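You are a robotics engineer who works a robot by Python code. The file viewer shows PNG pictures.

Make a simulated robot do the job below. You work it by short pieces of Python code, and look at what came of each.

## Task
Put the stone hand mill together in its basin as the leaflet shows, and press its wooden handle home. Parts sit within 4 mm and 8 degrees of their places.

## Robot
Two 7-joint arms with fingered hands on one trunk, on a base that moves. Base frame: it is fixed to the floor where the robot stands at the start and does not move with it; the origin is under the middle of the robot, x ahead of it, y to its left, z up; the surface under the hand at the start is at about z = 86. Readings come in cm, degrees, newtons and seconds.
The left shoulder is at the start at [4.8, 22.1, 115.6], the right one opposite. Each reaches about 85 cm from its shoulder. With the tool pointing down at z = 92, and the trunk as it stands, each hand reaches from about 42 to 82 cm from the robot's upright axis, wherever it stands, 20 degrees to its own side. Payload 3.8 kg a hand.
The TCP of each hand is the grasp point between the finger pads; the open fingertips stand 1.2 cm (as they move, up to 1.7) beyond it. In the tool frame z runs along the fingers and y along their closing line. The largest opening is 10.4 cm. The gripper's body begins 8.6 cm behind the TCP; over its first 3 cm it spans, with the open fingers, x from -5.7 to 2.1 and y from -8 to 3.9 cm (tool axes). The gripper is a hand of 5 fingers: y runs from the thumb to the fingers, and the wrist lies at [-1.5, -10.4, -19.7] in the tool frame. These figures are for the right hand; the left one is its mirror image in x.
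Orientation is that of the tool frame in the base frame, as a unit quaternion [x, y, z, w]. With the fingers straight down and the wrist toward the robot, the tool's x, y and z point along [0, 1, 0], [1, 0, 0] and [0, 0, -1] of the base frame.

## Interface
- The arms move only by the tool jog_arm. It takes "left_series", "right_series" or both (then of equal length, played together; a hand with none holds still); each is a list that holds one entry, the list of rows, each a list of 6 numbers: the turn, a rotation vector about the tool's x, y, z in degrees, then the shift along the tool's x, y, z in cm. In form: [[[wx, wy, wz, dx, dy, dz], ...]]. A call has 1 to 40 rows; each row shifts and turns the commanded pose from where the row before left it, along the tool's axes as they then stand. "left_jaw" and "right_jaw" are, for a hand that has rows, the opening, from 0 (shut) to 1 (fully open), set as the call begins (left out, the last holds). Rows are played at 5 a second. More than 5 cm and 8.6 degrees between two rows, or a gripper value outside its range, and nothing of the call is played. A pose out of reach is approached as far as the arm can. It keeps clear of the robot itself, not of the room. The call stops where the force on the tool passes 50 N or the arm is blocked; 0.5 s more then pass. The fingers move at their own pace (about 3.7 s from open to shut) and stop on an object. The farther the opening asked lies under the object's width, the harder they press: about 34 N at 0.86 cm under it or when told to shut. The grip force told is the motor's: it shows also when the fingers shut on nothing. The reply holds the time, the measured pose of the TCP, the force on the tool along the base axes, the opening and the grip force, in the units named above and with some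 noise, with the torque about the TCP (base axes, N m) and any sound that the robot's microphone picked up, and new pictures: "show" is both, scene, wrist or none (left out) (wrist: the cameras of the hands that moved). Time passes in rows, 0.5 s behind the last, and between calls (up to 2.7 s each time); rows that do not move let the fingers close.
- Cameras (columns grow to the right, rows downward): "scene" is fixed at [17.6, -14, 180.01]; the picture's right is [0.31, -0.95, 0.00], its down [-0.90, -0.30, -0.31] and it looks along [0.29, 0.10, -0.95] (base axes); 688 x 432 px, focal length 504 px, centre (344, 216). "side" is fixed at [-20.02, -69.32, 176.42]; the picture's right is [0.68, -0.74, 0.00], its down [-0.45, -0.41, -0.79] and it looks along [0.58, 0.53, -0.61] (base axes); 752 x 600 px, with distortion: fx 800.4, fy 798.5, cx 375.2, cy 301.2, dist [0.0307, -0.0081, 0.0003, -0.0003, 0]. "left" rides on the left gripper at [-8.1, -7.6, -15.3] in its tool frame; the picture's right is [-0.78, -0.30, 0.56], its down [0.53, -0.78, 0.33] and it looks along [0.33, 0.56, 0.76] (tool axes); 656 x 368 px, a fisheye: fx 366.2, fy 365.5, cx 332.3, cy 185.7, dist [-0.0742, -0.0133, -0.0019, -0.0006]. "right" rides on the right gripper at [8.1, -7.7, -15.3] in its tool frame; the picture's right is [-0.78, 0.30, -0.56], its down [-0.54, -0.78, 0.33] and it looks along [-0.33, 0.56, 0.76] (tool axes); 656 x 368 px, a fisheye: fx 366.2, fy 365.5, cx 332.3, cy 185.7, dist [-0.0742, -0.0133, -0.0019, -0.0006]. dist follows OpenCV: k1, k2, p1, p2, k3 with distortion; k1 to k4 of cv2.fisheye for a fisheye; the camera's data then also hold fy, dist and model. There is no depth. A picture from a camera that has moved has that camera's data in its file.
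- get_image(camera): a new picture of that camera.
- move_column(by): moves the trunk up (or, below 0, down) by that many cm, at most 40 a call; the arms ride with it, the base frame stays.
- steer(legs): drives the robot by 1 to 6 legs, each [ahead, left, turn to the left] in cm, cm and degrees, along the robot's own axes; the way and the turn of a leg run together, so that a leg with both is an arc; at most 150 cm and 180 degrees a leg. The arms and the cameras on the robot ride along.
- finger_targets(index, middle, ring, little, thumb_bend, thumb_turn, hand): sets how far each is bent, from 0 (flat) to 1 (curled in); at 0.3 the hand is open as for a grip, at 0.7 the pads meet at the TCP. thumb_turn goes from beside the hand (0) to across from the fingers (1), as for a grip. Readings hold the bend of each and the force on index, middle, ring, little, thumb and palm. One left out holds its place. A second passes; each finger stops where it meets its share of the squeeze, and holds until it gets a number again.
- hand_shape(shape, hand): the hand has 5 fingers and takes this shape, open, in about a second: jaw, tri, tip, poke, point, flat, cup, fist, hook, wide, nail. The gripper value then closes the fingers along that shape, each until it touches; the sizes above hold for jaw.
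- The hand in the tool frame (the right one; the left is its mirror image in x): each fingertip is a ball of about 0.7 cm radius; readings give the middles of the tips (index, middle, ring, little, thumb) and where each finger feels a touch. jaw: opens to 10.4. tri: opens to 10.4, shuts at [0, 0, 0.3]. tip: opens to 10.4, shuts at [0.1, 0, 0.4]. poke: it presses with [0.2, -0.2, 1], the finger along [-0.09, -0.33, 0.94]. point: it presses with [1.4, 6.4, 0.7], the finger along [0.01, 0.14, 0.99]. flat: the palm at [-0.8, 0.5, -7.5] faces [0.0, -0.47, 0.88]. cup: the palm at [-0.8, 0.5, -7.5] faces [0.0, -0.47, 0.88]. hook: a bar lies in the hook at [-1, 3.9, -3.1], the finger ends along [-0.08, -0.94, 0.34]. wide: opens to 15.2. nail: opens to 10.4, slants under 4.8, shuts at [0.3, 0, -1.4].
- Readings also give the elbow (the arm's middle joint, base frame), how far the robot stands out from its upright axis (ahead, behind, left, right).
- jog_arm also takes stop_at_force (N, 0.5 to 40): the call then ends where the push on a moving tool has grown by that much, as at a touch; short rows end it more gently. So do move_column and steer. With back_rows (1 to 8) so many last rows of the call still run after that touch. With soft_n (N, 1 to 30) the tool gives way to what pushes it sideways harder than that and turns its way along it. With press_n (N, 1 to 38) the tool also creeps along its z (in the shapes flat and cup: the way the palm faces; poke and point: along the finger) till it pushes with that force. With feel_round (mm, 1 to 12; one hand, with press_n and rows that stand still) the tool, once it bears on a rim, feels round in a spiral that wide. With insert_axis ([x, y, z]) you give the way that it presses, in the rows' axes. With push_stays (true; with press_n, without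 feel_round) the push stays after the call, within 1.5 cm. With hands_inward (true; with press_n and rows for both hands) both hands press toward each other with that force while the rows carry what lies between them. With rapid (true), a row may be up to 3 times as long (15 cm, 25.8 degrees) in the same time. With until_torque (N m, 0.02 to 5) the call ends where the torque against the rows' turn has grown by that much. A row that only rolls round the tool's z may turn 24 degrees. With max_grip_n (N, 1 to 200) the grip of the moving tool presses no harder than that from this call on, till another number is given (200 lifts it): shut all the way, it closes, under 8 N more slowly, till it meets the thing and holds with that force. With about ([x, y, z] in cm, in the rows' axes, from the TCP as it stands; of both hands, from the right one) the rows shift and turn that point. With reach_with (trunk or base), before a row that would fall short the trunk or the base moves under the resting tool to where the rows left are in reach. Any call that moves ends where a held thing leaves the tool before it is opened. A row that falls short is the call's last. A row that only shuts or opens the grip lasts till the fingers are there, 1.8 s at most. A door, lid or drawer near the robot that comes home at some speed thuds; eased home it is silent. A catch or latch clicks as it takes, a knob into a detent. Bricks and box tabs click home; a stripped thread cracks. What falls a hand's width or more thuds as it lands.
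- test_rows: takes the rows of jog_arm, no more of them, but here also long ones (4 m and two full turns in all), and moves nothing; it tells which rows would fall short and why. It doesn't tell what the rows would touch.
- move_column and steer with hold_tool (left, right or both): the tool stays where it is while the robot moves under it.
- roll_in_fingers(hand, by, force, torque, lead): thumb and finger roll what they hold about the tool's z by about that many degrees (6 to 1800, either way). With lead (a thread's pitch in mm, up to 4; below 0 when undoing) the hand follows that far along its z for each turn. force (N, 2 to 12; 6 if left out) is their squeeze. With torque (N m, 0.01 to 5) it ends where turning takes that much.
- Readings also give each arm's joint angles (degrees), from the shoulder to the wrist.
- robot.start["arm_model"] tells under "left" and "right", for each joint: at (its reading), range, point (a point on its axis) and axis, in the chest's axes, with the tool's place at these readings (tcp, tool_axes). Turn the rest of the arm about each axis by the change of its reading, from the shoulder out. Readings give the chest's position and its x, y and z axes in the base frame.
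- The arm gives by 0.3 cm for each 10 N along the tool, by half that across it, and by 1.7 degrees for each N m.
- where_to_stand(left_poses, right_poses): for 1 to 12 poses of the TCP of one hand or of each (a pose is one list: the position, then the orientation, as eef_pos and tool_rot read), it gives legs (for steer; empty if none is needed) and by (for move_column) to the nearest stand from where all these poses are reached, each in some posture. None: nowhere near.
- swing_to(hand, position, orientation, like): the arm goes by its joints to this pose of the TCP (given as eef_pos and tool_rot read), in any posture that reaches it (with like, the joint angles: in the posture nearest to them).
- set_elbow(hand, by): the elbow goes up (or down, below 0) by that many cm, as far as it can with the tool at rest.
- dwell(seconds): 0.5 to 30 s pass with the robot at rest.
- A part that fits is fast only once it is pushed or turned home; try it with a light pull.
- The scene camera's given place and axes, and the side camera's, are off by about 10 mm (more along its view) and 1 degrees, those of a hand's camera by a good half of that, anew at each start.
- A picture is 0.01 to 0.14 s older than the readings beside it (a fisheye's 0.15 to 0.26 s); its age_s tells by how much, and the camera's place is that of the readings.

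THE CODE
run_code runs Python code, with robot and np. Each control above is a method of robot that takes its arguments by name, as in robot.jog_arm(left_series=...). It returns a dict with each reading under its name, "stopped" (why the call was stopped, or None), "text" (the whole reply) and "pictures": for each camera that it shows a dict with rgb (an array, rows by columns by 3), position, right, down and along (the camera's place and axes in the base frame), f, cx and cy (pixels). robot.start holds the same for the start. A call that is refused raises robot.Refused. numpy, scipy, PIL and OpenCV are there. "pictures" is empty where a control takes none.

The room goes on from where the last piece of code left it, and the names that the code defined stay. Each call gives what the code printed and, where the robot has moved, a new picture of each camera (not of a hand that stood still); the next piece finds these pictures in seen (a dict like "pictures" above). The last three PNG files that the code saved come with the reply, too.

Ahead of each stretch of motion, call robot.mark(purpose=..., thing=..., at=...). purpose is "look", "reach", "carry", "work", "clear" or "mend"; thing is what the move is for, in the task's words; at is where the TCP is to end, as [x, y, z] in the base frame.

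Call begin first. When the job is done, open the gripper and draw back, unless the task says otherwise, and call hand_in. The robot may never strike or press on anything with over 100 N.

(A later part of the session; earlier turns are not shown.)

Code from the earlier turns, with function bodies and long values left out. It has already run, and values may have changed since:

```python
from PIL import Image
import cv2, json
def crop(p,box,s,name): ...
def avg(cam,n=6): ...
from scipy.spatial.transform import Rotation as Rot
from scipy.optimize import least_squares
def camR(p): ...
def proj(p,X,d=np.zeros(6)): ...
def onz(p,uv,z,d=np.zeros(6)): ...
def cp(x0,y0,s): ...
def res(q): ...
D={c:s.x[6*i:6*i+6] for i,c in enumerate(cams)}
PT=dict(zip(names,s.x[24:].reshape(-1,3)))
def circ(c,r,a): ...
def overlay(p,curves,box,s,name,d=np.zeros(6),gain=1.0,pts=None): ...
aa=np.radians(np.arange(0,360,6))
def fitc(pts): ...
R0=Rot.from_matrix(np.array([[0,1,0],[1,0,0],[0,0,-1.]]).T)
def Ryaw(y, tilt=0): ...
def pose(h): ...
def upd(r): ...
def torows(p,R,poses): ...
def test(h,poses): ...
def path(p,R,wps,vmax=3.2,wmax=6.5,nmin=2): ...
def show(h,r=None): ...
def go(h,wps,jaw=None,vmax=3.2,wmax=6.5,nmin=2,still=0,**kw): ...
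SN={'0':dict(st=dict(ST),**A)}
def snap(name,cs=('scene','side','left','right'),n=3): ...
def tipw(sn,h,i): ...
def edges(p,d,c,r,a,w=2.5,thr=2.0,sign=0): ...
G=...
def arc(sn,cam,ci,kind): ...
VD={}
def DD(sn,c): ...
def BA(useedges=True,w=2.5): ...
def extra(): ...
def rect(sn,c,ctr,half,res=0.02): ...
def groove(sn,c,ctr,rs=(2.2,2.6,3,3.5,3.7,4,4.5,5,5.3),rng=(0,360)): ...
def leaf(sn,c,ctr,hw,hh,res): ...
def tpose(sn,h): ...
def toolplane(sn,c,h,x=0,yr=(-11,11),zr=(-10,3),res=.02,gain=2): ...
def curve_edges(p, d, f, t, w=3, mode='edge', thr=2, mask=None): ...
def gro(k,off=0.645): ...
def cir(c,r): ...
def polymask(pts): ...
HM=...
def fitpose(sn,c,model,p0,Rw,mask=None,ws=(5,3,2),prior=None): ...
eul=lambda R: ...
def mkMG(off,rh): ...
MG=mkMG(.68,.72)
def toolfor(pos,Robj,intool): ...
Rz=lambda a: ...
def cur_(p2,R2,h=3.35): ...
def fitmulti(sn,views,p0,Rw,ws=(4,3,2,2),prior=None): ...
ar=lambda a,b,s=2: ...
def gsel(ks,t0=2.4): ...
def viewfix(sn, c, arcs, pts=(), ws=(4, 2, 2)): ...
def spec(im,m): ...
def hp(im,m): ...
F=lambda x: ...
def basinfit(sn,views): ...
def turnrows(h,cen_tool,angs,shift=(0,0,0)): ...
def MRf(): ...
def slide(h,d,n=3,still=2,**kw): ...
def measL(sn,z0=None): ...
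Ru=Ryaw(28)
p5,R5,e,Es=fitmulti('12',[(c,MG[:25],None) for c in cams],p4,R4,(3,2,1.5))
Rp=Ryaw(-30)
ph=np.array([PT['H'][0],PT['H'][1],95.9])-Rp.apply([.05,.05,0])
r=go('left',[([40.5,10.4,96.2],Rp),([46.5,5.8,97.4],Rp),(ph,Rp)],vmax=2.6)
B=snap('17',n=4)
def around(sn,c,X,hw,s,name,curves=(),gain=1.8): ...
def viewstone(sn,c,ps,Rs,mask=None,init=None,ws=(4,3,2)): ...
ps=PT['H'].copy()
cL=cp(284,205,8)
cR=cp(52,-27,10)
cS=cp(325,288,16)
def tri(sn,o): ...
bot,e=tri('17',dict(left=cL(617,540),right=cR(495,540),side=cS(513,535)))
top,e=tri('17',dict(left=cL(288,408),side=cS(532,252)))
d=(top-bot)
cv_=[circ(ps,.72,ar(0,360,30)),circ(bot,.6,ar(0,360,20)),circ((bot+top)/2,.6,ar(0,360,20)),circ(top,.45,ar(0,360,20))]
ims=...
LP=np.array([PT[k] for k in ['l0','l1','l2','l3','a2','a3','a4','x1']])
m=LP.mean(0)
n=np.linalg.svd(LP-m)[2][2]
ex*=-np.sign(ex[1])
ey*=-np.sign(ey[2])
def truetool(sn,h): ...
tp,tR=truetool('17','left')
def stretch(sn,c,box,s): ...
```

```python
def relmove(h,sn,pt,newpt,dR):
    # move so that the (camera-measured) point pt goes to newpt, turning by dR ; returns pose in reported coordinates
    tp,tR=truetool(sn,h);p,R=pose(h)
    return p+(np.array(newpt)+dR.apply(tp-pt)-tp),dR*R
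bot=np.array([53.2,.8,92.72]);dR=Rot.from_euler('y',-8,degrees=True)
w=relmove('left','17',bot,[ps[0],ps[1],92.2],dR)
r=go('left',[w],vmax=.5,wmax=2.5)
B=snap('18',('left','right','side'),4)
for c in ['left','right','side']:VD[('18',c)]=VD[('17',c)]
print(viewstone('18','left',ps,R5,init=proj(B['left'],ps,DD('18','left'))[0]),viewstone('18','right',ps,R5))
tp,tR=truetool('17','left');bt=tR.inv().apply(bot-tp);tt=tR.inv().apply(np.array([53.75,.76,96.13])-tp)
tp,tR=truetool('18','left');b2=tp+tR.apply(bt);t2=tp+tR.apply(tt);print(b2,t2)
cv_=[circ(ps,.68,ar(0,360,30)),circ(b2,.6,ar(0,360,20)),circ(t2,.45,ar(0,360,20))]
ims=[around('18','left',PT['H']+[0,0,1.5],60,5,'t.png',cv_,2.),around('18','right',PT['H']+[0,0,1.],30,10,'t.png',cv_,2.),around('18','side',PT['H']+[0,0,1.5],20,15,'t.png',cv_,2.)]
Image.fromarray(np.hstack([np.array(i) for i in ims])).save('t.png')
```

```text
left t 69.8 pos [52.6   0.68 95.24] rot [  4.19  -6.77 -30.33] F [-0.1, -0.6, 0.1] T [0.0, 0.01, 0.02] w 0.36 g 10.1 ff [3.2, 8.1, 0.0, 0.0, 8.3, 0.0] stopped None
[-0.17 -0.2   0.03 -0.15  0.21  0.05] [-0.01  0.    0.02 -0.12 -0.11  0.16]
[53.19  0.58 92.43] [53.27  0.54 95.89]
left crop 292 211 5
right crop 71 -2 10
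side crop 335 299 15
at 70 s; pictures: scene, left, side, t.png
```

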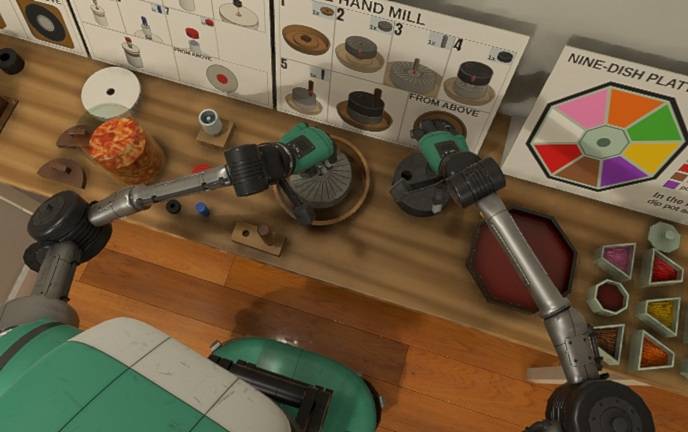

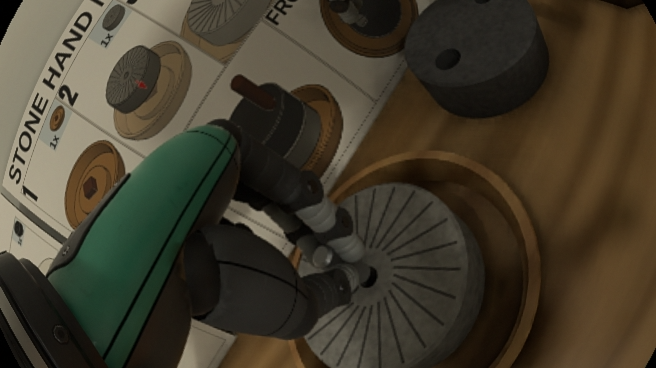

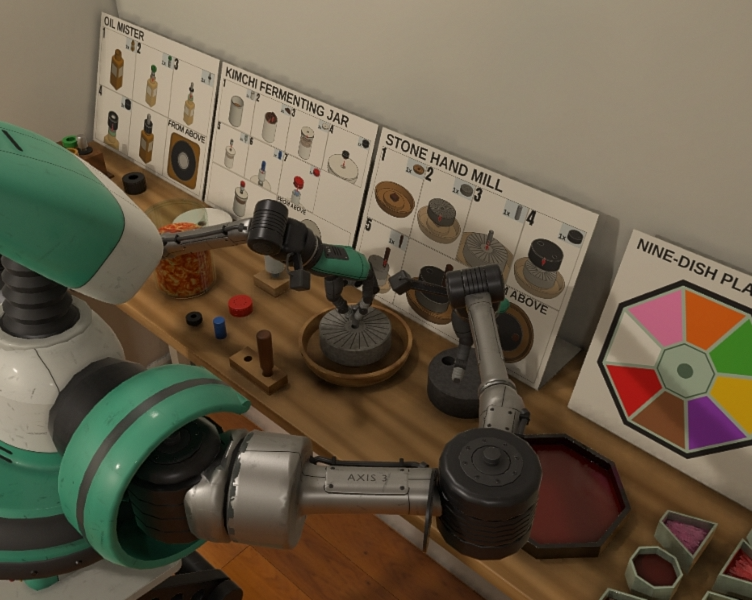

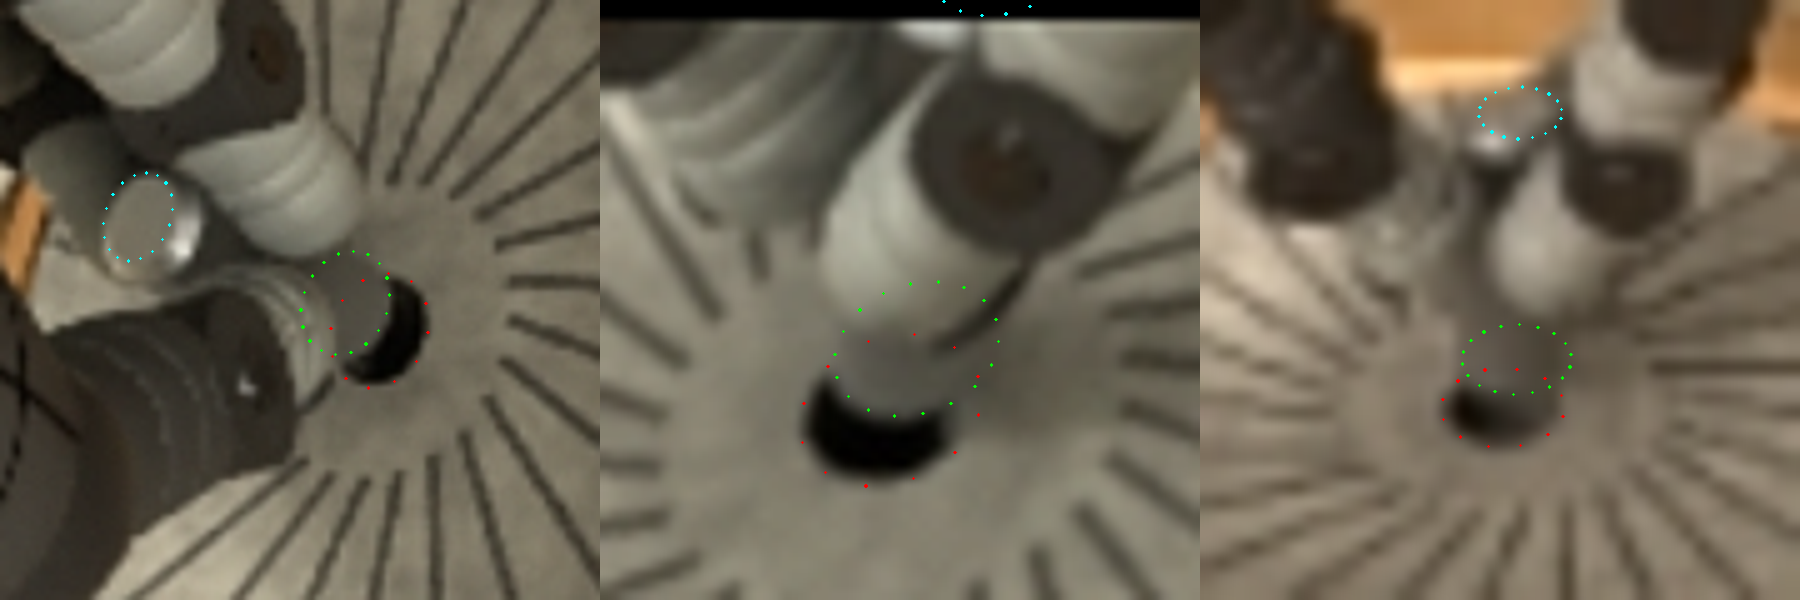

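```python
def steps(h,ds,**kw):
    p,R=pose(h);rows=[[0.,0.,0.]+[float(x) for x in R.inv().apply(np.array(d,float))] for d in ds]
    r=upd(robot.jog_arm(**{h+'_series':[rows]},**kw));show(h);return r
p,R=pose('left')
robot.mark(purpose='carry',thing='pivot pin',at=[float(p[0]-.06),float(p[1]+.13),float(p[2]-2.4)])
r=steps('left',[[-.06,.12,-.15]]+[[0,0,-.25]]*10,stop_at_force=3.5)
print(r['left_fingertips'],r.get('left_touch'))
B=snap('19',('left','right','side'),4)
for c in ['left','right','side']:VD[('19',c)]=VD[('18',c)]
cv_=[circ(ps,.68,ar(0,360,30)),circ(ps+[0,0,1.8],.45,ar(0,360,20))]
ims=[around('19','left',PT['H']+[0,0,1.5],60,5,'t.png',cv_,2.),around('19','right',PT['H']+[0,0,1.],30,10,'t.png',cv_,2.),around('19','side',PT['H']+[0,0,1.5],20,15,'t.png',cv_,2.)]
Image.fromarray(np.hstack([np.array(i) for i in ims])).save('t.png')
```

```text
left t 72.5 pos [52.51  0.73 93.09] rot [  4.15  -6.61 -30.32] F [0.5, -0.8, 0.6] T [-0.01, 0.0, -0.04] w 0.34 g 10.4 ff [4.8, 10.0, 0.0, 0.1, 9.2, 0.0] stopped stopped in row 11 (left hand): the force on the tool changed by as much as was asked; the commanded pose now lies on the row's line, as far along as the tool got
[[-0.91, 0.51, 0.44], [0.85, 1.11, 0.33], [2.48, -0.42, -6.51], [3.78, -0.63, -6.96], [0.15, -0.75, 0.2]] [[-0.39, 0.47, 0.46], [0.59, 0.86, 0.3], None, None, [0.12, -0.36, 0.45]]
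left crop 266 202 5
right crop 72 -2 10
side crop 335 299 15
at 73 s; pictures: scene, left, side, t.png
```

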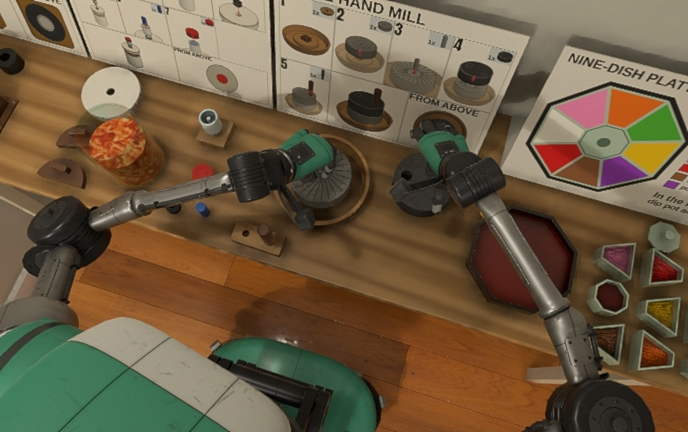

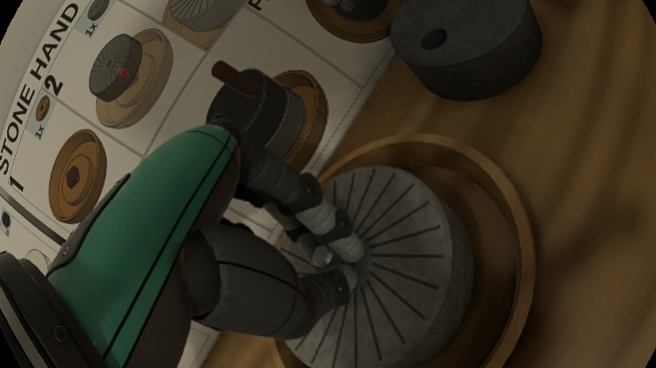

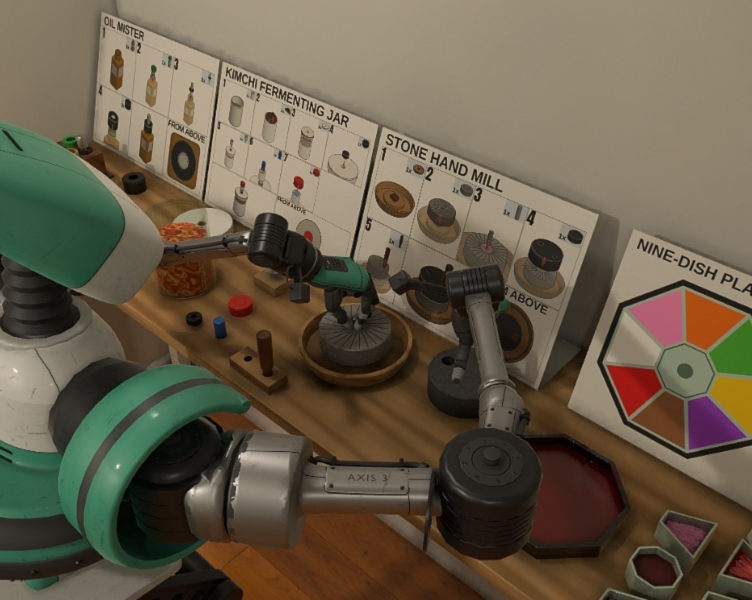

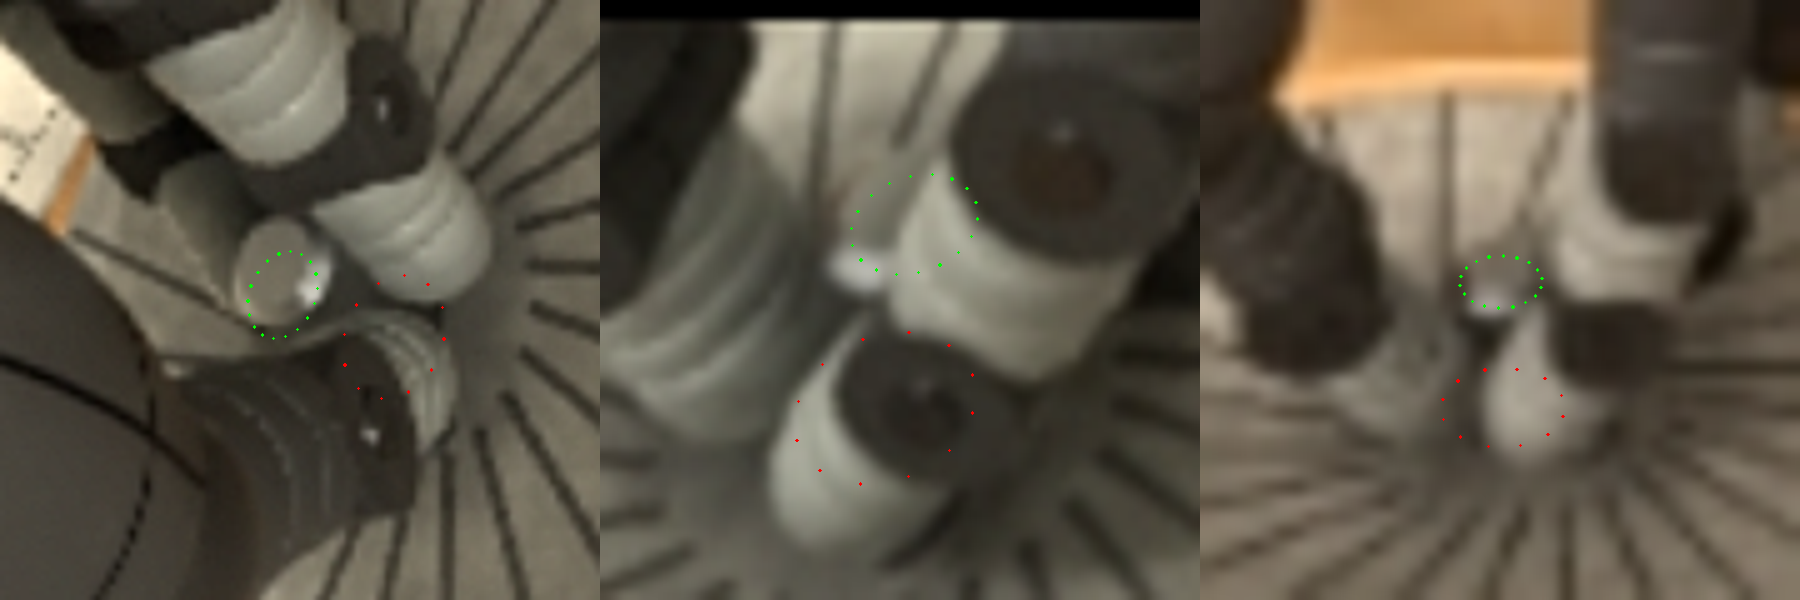

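```python
p,R=pose('left')
Rh=Ryaw(-42)
pw=np.array([40,16.5,100.])
wp=[(p+[0,0,2.6],R),(p+[-3,3.5,5.5],Ryaw(-33)),(pw,Rh)]
print(test('left',path(p,R,wp)+[([38.2,6.1,99],Rh),([38.2,6.1,93],Rh),([38.2,6.1,103],Rh),([53,-3,105],Rh),([53,-3,99],Rh)]))
robot.mark(purpose='clear',thing='pivot pin',at=[float(x) for x in pw])
r=upd(robot.jog_arm(left_series=[[[0.]*6]],left_jaw=0.25));show('left')
if r['left_width']>2:
    r=go('left',wp,jaw=0.42)
B=snap('20',n=4)
print(viewstone('20','left',ps,R5,ws=(5,3,2)),viewstone('20','right',ps,R5))
cv_=[circ(ps,.68,ar(0,360,30)),circ(ps+[0,0,2.0],.45,ar(0,360,20))]
ims=[around('20','left',PT['H']+[0,0,1.],25,12,'t.png',cv_,2.),around('20','right',PT['H']+[0,0,1.],30,10,'t.png',cv_,2.),around('20','side',PT['H']+[0,0,1.5],20,15,'t.png',cv_,2.)]
Image.fromarray(np.hstack([np.array(i) for i in ims])).save('t.png')
```

```text
every row is in reach
left fingertips at the last pose, as now bent (base frame): [[52.7, -4.0, 98.6], [54.4, -3.0, 98.7], [54.3, -0.8, 105.5], [55.0, 0.2, 106.0], [52.4, -2.4, 98.8]]
left t 74.2 pos [52.55  0.69 93.26] rot [  4.15  -6.61 -30.32] F [1.4, -0.2, 4.4] T [0.04, 0.09, -0.02] w 3.15 g 0.1 ff [0.0, 0.0, 0.1, 0.1, 4.7, 0.0] stopped None
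left t 76.9 pos [39.9  16.52 99.91] rot [  0.21  -0.09 -41.95] F [-0.6, 0.5, -0.1] T [0.0, -0.02, -0.01] w 4.43 g 0.1 ff [0.0, 0.0, 0.0, 0.1, 0.1, 0.0] stopped None
[-0.19 -0.06  0.01  0.07 -0.    0.18] [-0.   -0.02  0.01 -0.16 -0.09  0.11]
left crop 313 45 12
right crop 71 -2 10
side crop 335 298 15
at 77 s; pictures: scene, left, side, t.png
```

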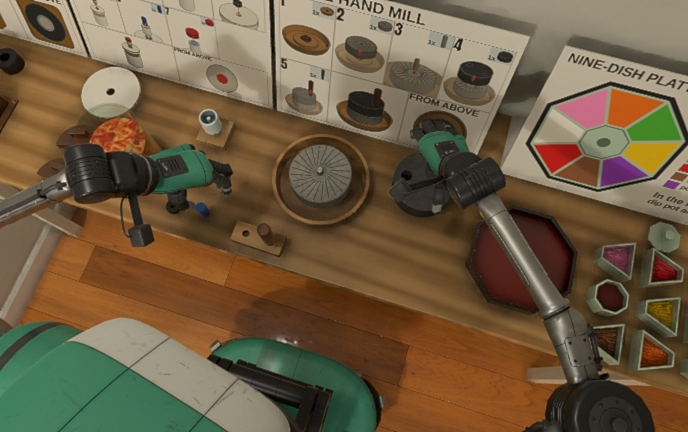

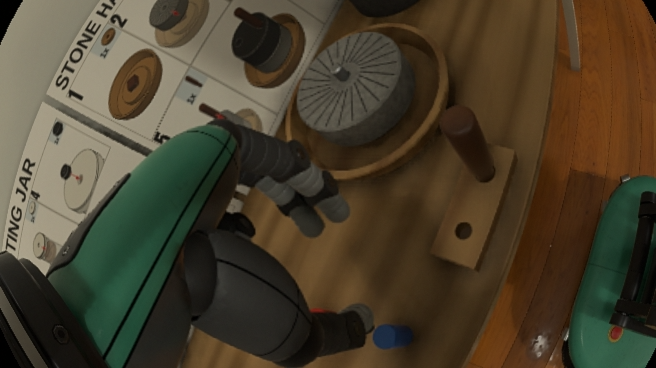

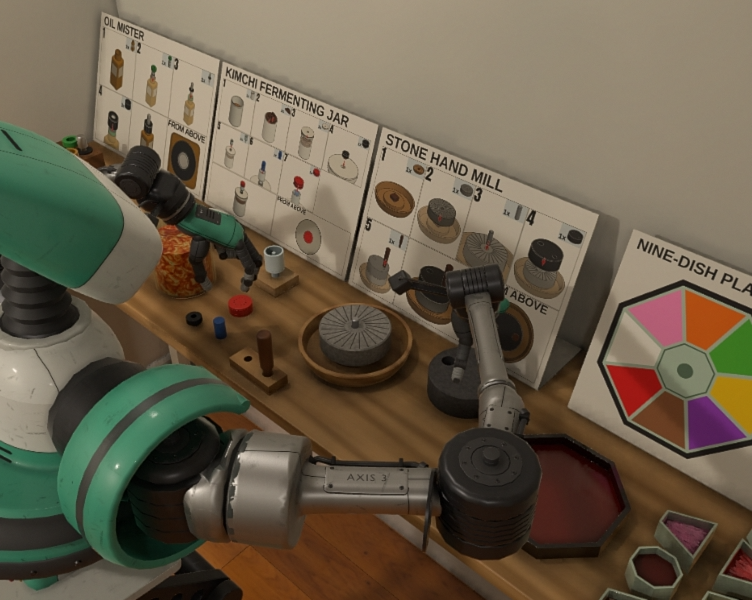

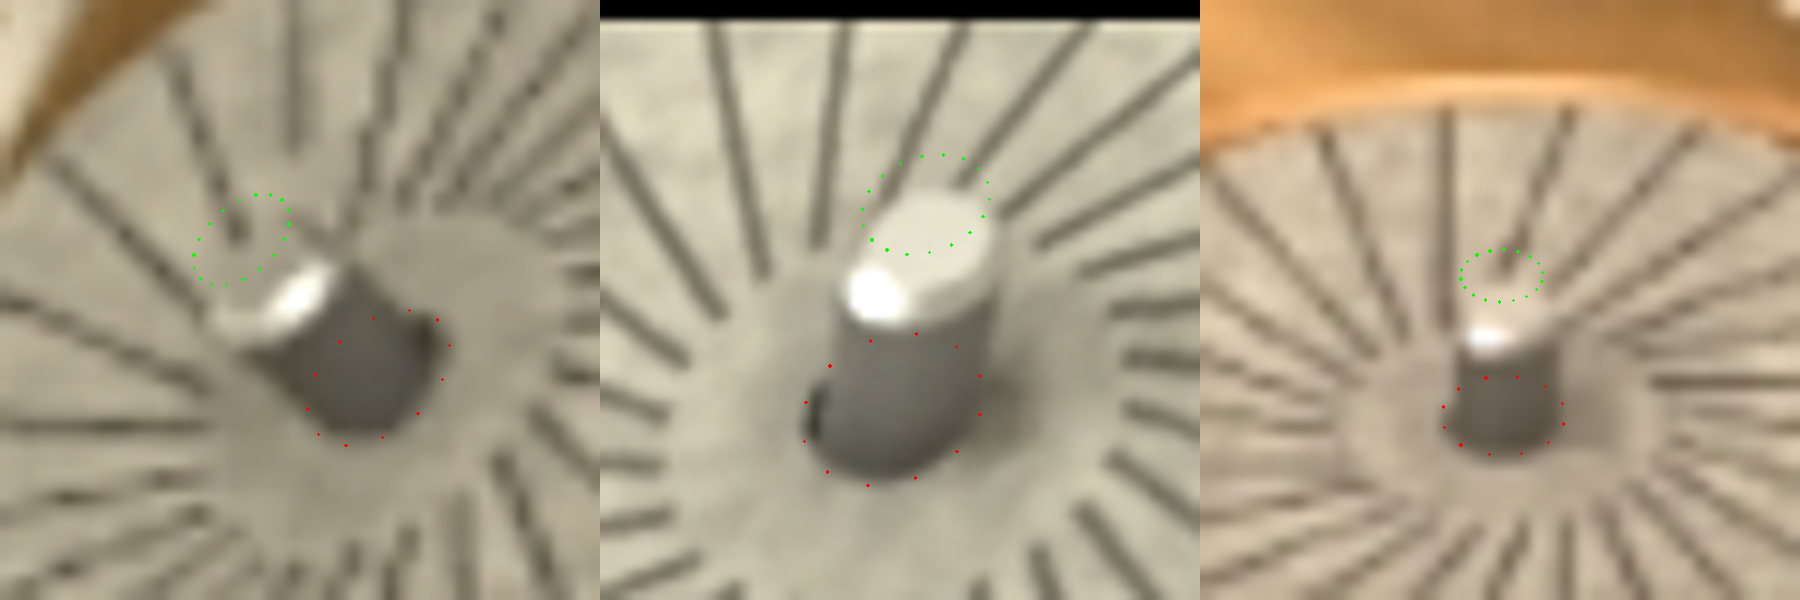

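```python
pint,e=tri('20',dict(left=cp(313,45,12)(262,272),right=cp(71,-2,10)(328,240),side=cp(335,298,15)(305,308)));print('pin top',pint,e,ps)
print({k:round(float(v),2) for k,v in G.items()},PT['feed'],PT['hh'],PT['l2'])
tp,tR=truetool('12','right');p,R=pose('right');print(tp-tpose('12','right')[0],p)
pg=np.array([G['ux'],G['uy'],88.45])+Ru.apply([0.45,-0.05,0])-(tp-tpose('12','right')[0])
robot.mark(purpose='reach',thing='upper stone',at=[float(x) for x in pg])
r=go('right',[([pg[0],pg[1],92.6],Ru),(pg,Ru)],vmax=1.2,stop_at_force=6);print(pg)
if r['stopped'] is None:
    r=upd(robot.jog_arm(right_series=[[[0.]*6]*7],right_jaw=0.66,max_grip_n=200));show('right')
print(r['right_fingertips'],r.get('right_touch'))
B=snap('21',('right','side'))
```

```text
pin top [53.2   0.76 93.28] [-0.02  0.05 -0.05  0.19  0.01 -0.47] [53.12  0.73 91.7 ]
{'bx': 53.11, 'by': 0.72, 'zp': 87.99, 'rp': 4.97, 'zr': 89.03, 'rr': 9.56, 'lx': 42.69, 'ly': -19.85, 'zl': 89.44, 'rs': 5.94, 'ux': 57.84, 'uy': -18.8, 'zu': 90.36, 'zt': 86.09, 'ru': 6.0, 'rub': 6.0, 'rlb': 5.99} [ 57.93 -15.19  90.4 ] [ 57.85 -22.6   90.46] [ 66.12 -11.39  87.1 ]
[-0.02  0.12 -0.02] [ 57.42 -18.23  95.54]
right t 80.2 pos [ 57.56 -18.56  88.4 ] rot [ 0.04  0.16 28.31] F [-0.9, 0.0, -0.3] T [0.01, -0.02, 0.0] w 13.46 g 0.1 ff [0.0, 0.0, 0.1, 0.0, 0.0, 0.1] stopped None
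[ 57.6  -18.55  88.47]
right t 82.5 pos [ 57.65 -18.64  88.76] rot [ 0.06 -0.1  27.99] F [0.5, -1.5, 5.8] T [0.04, 0.03, 0.22] w 11.78 g 18.2 ff [16.3, 4.6, 2.1, 0.0, 23.4, 0.1] stopped None
[[0.67, 6.91, -0.32], [-1.02, 6.47, -0.03], [-2.79, 6.02, -0.13], [-4.29, 5.51, -1.79], [0.03, -6.35, -0.19]] [[0.82, 6.05, -1.74], [-0.94, 6.05, -0.04], [-2.49, 5.59, -0.06], None, [-0.02, -5.82, -1.41]]
at 83 s; pictures: scene, right, side
```

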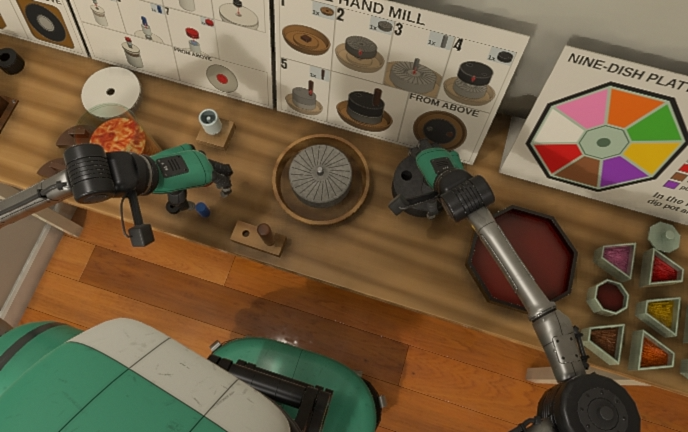

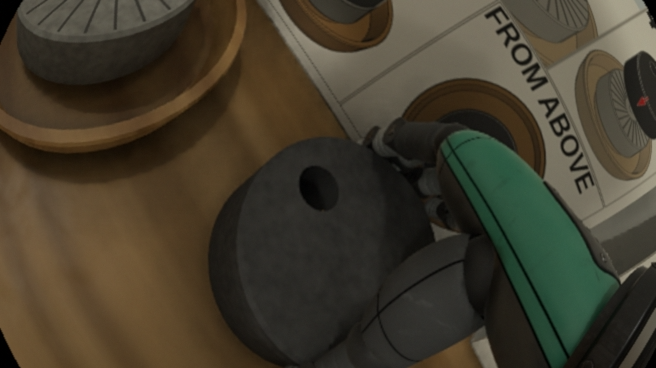

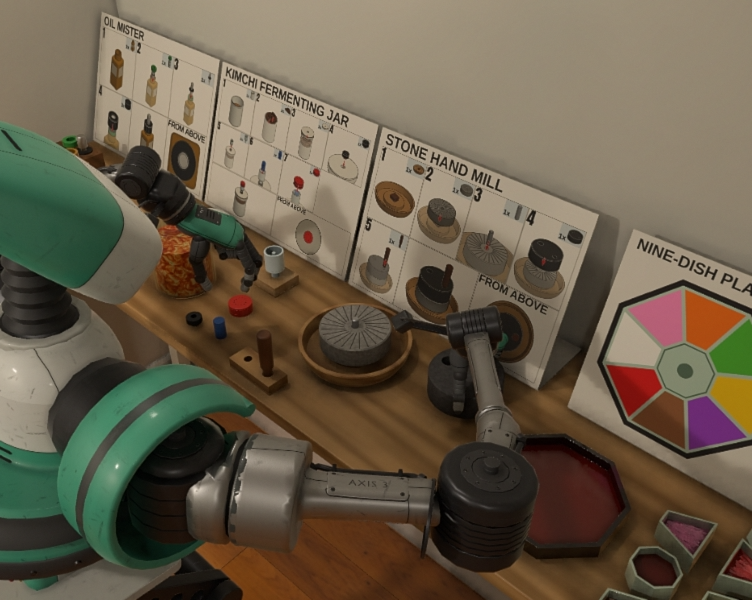

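```python
robot.mark(purpose='carry',thing='upper stone',at=[52.9,1.1,94.4])
p,R=pose('right')
r=go('right',[(p+[0,0,1.9],R)],vmax=.55,still=2)
print(r['right_fingertips'],r['right_touch'],r['right_mean force'])
B=snap('22',('right','side','scene'))
FH=(PT['feed']-[G['ux'],G['uy'],0]);HH=(PT['hh']-[G['ux'],G['uy'],0]);print(FH,HH)
FH[2]=HH[2]=0
def ucurves(p,R): return [R.apply(circ([0,0,-.08],6,aa))+p,R.apply(circ([0,0,-4.35],6,aa))+p,R.apply(circ(FH,1.1,ar(0,360,20)))+p,R.apply(circ(HH,.85,ar(0,360,20)))+p]
pu0=np.array([G['ux'],G['uy'],90.44])
overlay(SN['12']['right'],ucurves(pu0,Rz(0)),(170,160,400,368),5,'a.png',DD('12','right'),2.2)
tp,tR=tpose('22','right')
overlay(B['right'],ucurves(np.r_[pu0[:2],tp[2]+1.7],Rz(0)),(170,110,470,368),4,'b.png',DD('22','right'),2.2)
```

```text
right t 85.0 pos [ 57.64 -18.6   90.39] rot [ 0.04  0.16 27.84] F [0.0, 0.3, -12.7] T [0.03, 0.02, 0.03] w 11.31 g 33.8 ff [25.5, 11.7, 7.0, 0.0, 44.0, 0.0] stopped None
[[0.7, 6.77, -0.13], [-1.1, 6.5, 0.14], [-2.78, 6.02, 0.0], [-4.28, 5.75, -1.86], [0.02, -6.41, -0.01]] [[0.76, 6.2, -1.32], [-0.98, 6.12, 0.11], [-2.52, 5.63, -0.27], None, [0.08, -5.68, -1.52]] [-0.09, -0.05, -13.28]
[ 0.09  3.61 90.4 ] [ 0.01 -3.8  90.46]
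at 85 s; pictures: scene, right, side, a.png, b.png
```

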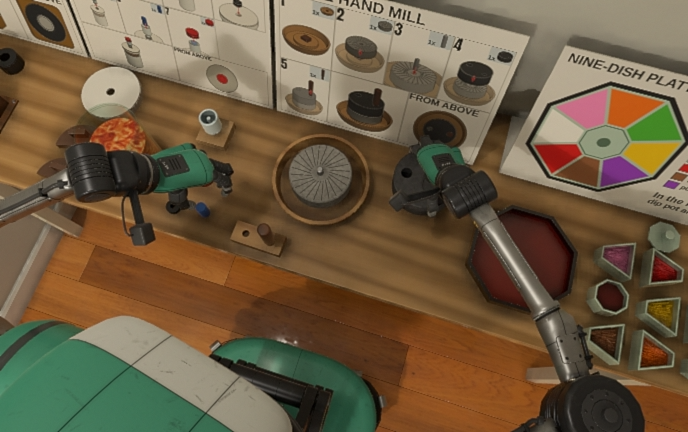

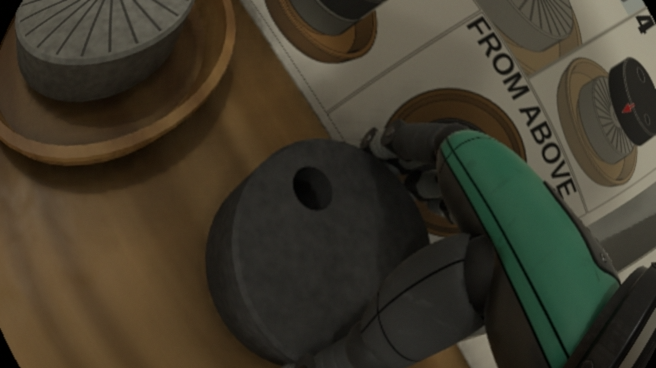

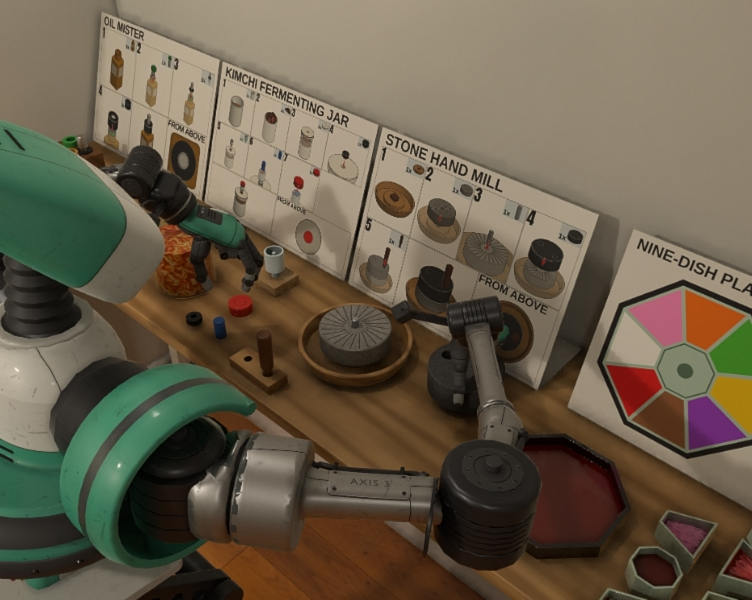

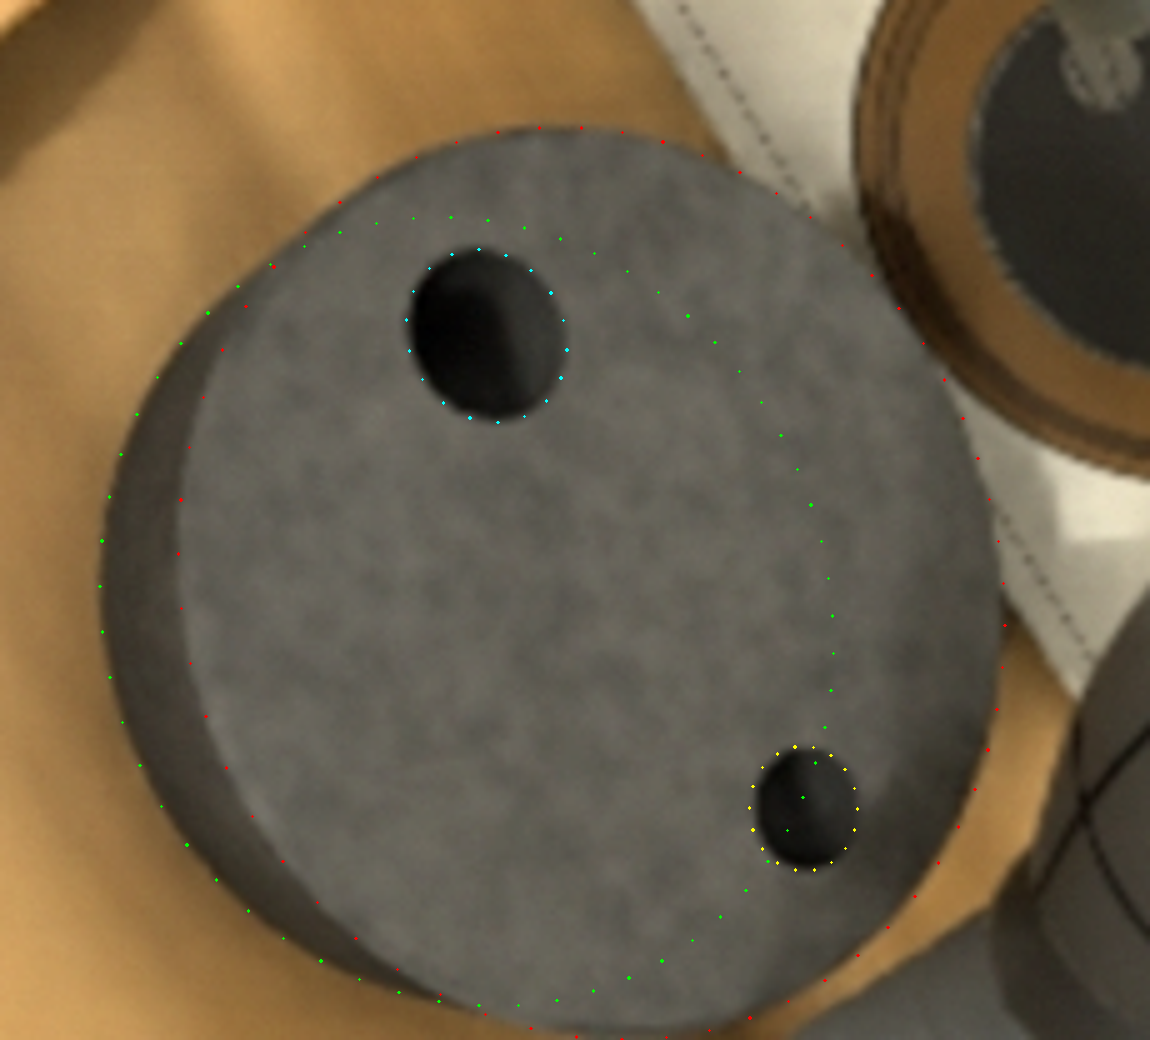

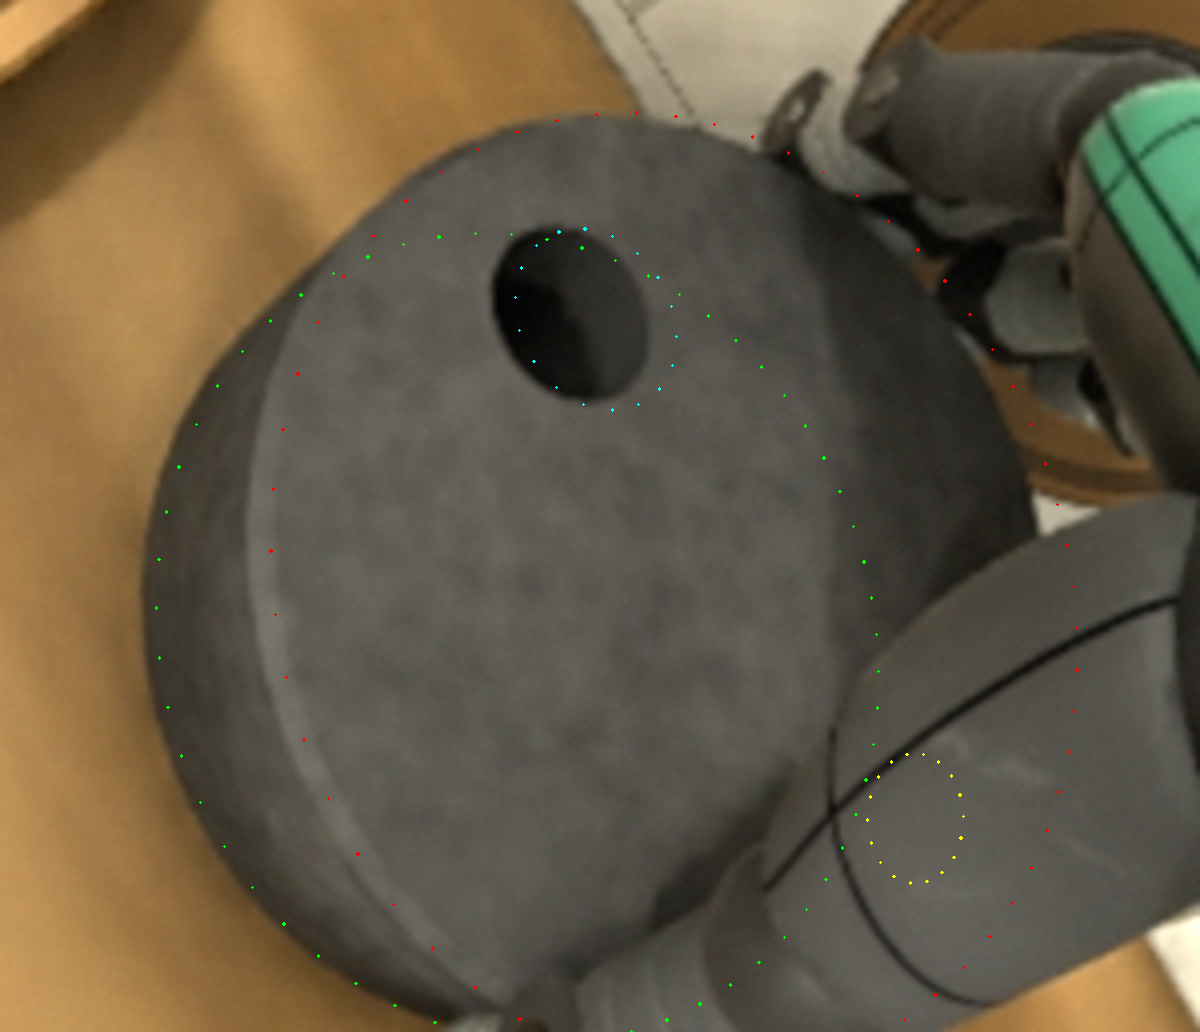

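```python
def MU(sn,c,pc,Rc,extra=True):
    C=Rc.inv().apply(np.array(SN[sn][c]['position'])-pc);a0=np.degrees(np.arctan2(C[1],C[0]));h=np.degrees(np.arccos(6/np.hypot(*C[:2])))
    return [(cir([0,0,-.1],5.99),ar(a0+h+10,a0+360-h-10),'edge'),(cir([0,0,-4.35],6.0),ar(a0-h+10,a0+h-10),'edge'),(cir([0,0,-.2],6.0),ar(a0-h+10,a0+h-10,3),'edge'),(cir(FH,1.1),ar(0,360,12),'edge'),(cir(HH,.83),ar(0,360,15),'edge')]
p6,R6,e,Es=fitmulti('22',[('right',MU('22','right',pu0,Rz(0)),HM)],np.r_[pu0[:2]+[-.1,.25],tp[2]+1.7],Rz(0),(6,4,2,2),prior=lambda q:np.degrees(q[3:])/2)
print(p6,eul(R6),e);UB=(tR.inv().apply(p6+R6.apply([0,0,-4.4])-tp),tR.inv()*R6);print(UB[0])
tg=toolfor([53.15,.74,94.1],Rz(-1.6),UB);print(tg[0],eul(tg[1]*R0.inv()))
p,R=pose('right')
wp=[(p+[-.4,1.2,4.2],R),([55.6,-11,97.4],tg[1]),([54,-4.,97.5],tg[1]),tg]
pl=path(p,R,wp,2.2);print(np.array([q+Q.apply(UB[0]) for q,Q in pl]))
t=test('right',pl);print(t[:100])
if abs(eul(R6)).max()<4 and t.startswith('every'):
    r=go('right',wp,vmax=2.2,still=1);B=snap('23',n=4)
```

```text
[ 57.85 -18.6   91.8 ] [-0.76  0.95  0.03] 0.12191135043834778
[-0.12  0.1   2.99]
[52.96  0.76 97.09] [ 0.27 -1.04 26.2 ]
[[ 57.75 -18.61  88.06]
 [ 57.69 -18.44  89.1 ]
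 [ 57.57 -18.08  90.35]
 [ 57.4  -17.51  91.52]
 [ 57.13 -16.53  92.49]
 [ 56.71 -14.87  93.43]
 [ 56.21 -12.81  94.14]
 [ 55.73 -10.79  94.42]
 [ 55.27  -8.85  94.46]
 [ 54.83  -6.91  94.49]
 [ 54.42  -5.07  94.51]
 [ 54.05  -3.4   94.5 ]
 [ 53.73  -1.93  94.41]
 [ 53.46  -0.72  94.28]
 [ 53.27   0.19  94.17]
 [ 53.15   0.74  94.1 ]]
every row is in reach
right fingertips at the last pose, as now bent (base frame): [[58.5, 4.4, 97.4
right t 89.0 pos [52.59  0.85 96.88] rot [ 0.25 -1.06 26.24] F [0.3, -0.6, -13.7] T [0.0, -0.01, 0.01] w 11.37 g 34.4 ff [27.2, 11.9, 8.5, 0.0, 46.3, 0.0] stopped None
at 89 s; pictures: scene, right, side
```

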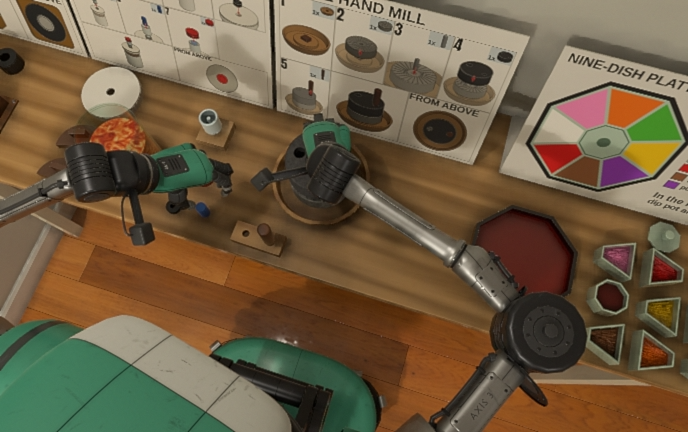

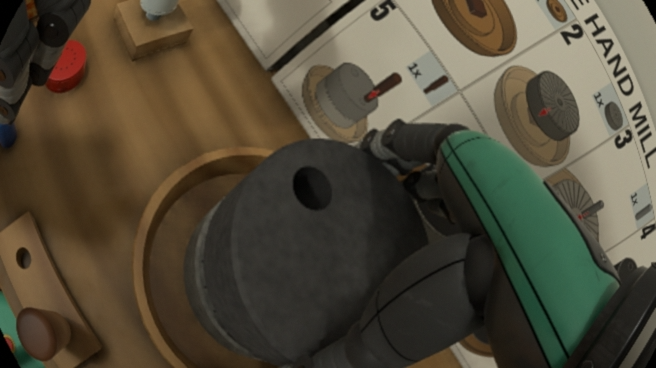

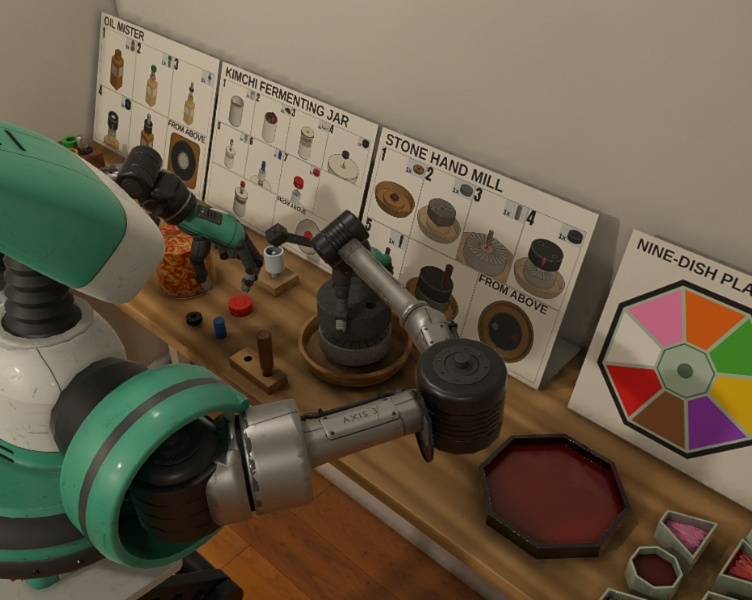

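```python
def viewmodel(sn,c,model,mask=None,v0=None,ws=(5,3,2),pts=()):
    p=SN[sn][c];v=np.zeros(6) if v0 is None else v0;sg=np.array([.1,.1,.1,.15,.15,.15])
    for w in ws:
        E=[(f,curve_edges(p,D[c]+v,f,t,w,mode,mask=mask)) for f,t,mode in model];E=[e for e in E if len(e[1])]
        X=np.vstack([f(e[:,0]) for f,e in E]);Ee=np.vstack([e for f,e in E])
        v=least_squares(lambda v:np.concatenate([((proj(p,X,D[c]+v)-Ee[:,1:3])*Ee[:,3:5]).sum(1)/.7,v/sg]+[(proj(p,PT[n],D[c]+v)[0]-uv)/.5 for n,uv in pts]),v,loss='soft_l1').x
    VD[(sn,c)]=v;return v
rimc=cir([G['bx'],G['by'],G['zr']],G['rr'])
def measU(sn):
    print(viewmodel(sn,'right',[(rimc,ar(75,190),'edge')],HM,ws=(5,3,2)),viewmodel(sn,'left',[(rimc,ar(70,110),'edge'),(rimc,ar(200,250),'edge'),(cir(ps-[0,0,3.38],6.0),ar(95,215),'edge')],v0=VD[('20','left')],ws=(2.5,2)))
    tp,tR=truetool(sn,'right');Ri=tR*UB[1];p0=tp+tR.apply(UB[0])+Ri.apply([0,0,4.4]);print('by tool',tp+tR.apply(UB[0]))
    mr=MU(sn,'right',p0,Ri)[:4];ml=MU(sn,'left',p0,Ri)[:4];ms=MU(sn,'side',p0,Ri);mc=MU(sn,'scene',p0,Ri)[:4]
    ms[0]=(ms[0][0],ar(85,130),'edge');mc[0]=(mc[0][0],ar(50,110),'edge')
    for v in [[('right',mr,HM)],[('left',ml,None),('side',ms,None),('scene',mc,None)],[('right',mr,HM),('left',ml,None),('side',ms,None),('scene',mc,None)]]:
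        p6,R6,e,Es=fitmulti(sn,v,p0,Ri,(3,2,1.5),prior=lambda q:np.degrees(q[3:])/1)
        print(p6,eul(R6),e,'bottom',p6+R6.apply([0,0,-4.4]))
    cv_=ucurves(p6,R6)+[circ(ps-[0,0,.2],6,aa),rimc(aa)]
    ims=[around(sn,c,ps+[0,0,2],hw,s,'t.png',cv_,2.) for c,hw,s in [('right',175,2),('left',87,4),('side',58,6),('scene',58,6)]]
    ims=[np.array(i.resize((700,700))) for i in ims]
    Image.fromarray(np.vstack([np.hstack(ims[:2]),np.hstack(ims[2:])])).save('t.png')
    return p6,R6
p6,R6=measU('23')
```

```text
[-0.03  0.03  0.04 -0.01  0.01 -0.01] [-0.01 -0.05  0.15  0.06 -0.01 -0.04]
by tool [52.78  0.81 93.83]
[52.72  0.66 98.25] [-0.36 -1.61 -4.91] 0.40803548710105275 bottom [52.84  0.63 93.85]
[52.88  0.66 98.25] [-0.57  0.32 -2.34] 0.2323204231992197 bottom [52.86  0.61 93.85]
[52.91  0.65 98.23] [-0.37  0.3  -2.21] 0.2383534693757604 bottom [52.89  0.62 93.83]
right crop 130 89 2
left crop 245 -25 4
side crop 297 258 6
scene crop 261 109 6
at 89 s; pictures: t.png
```

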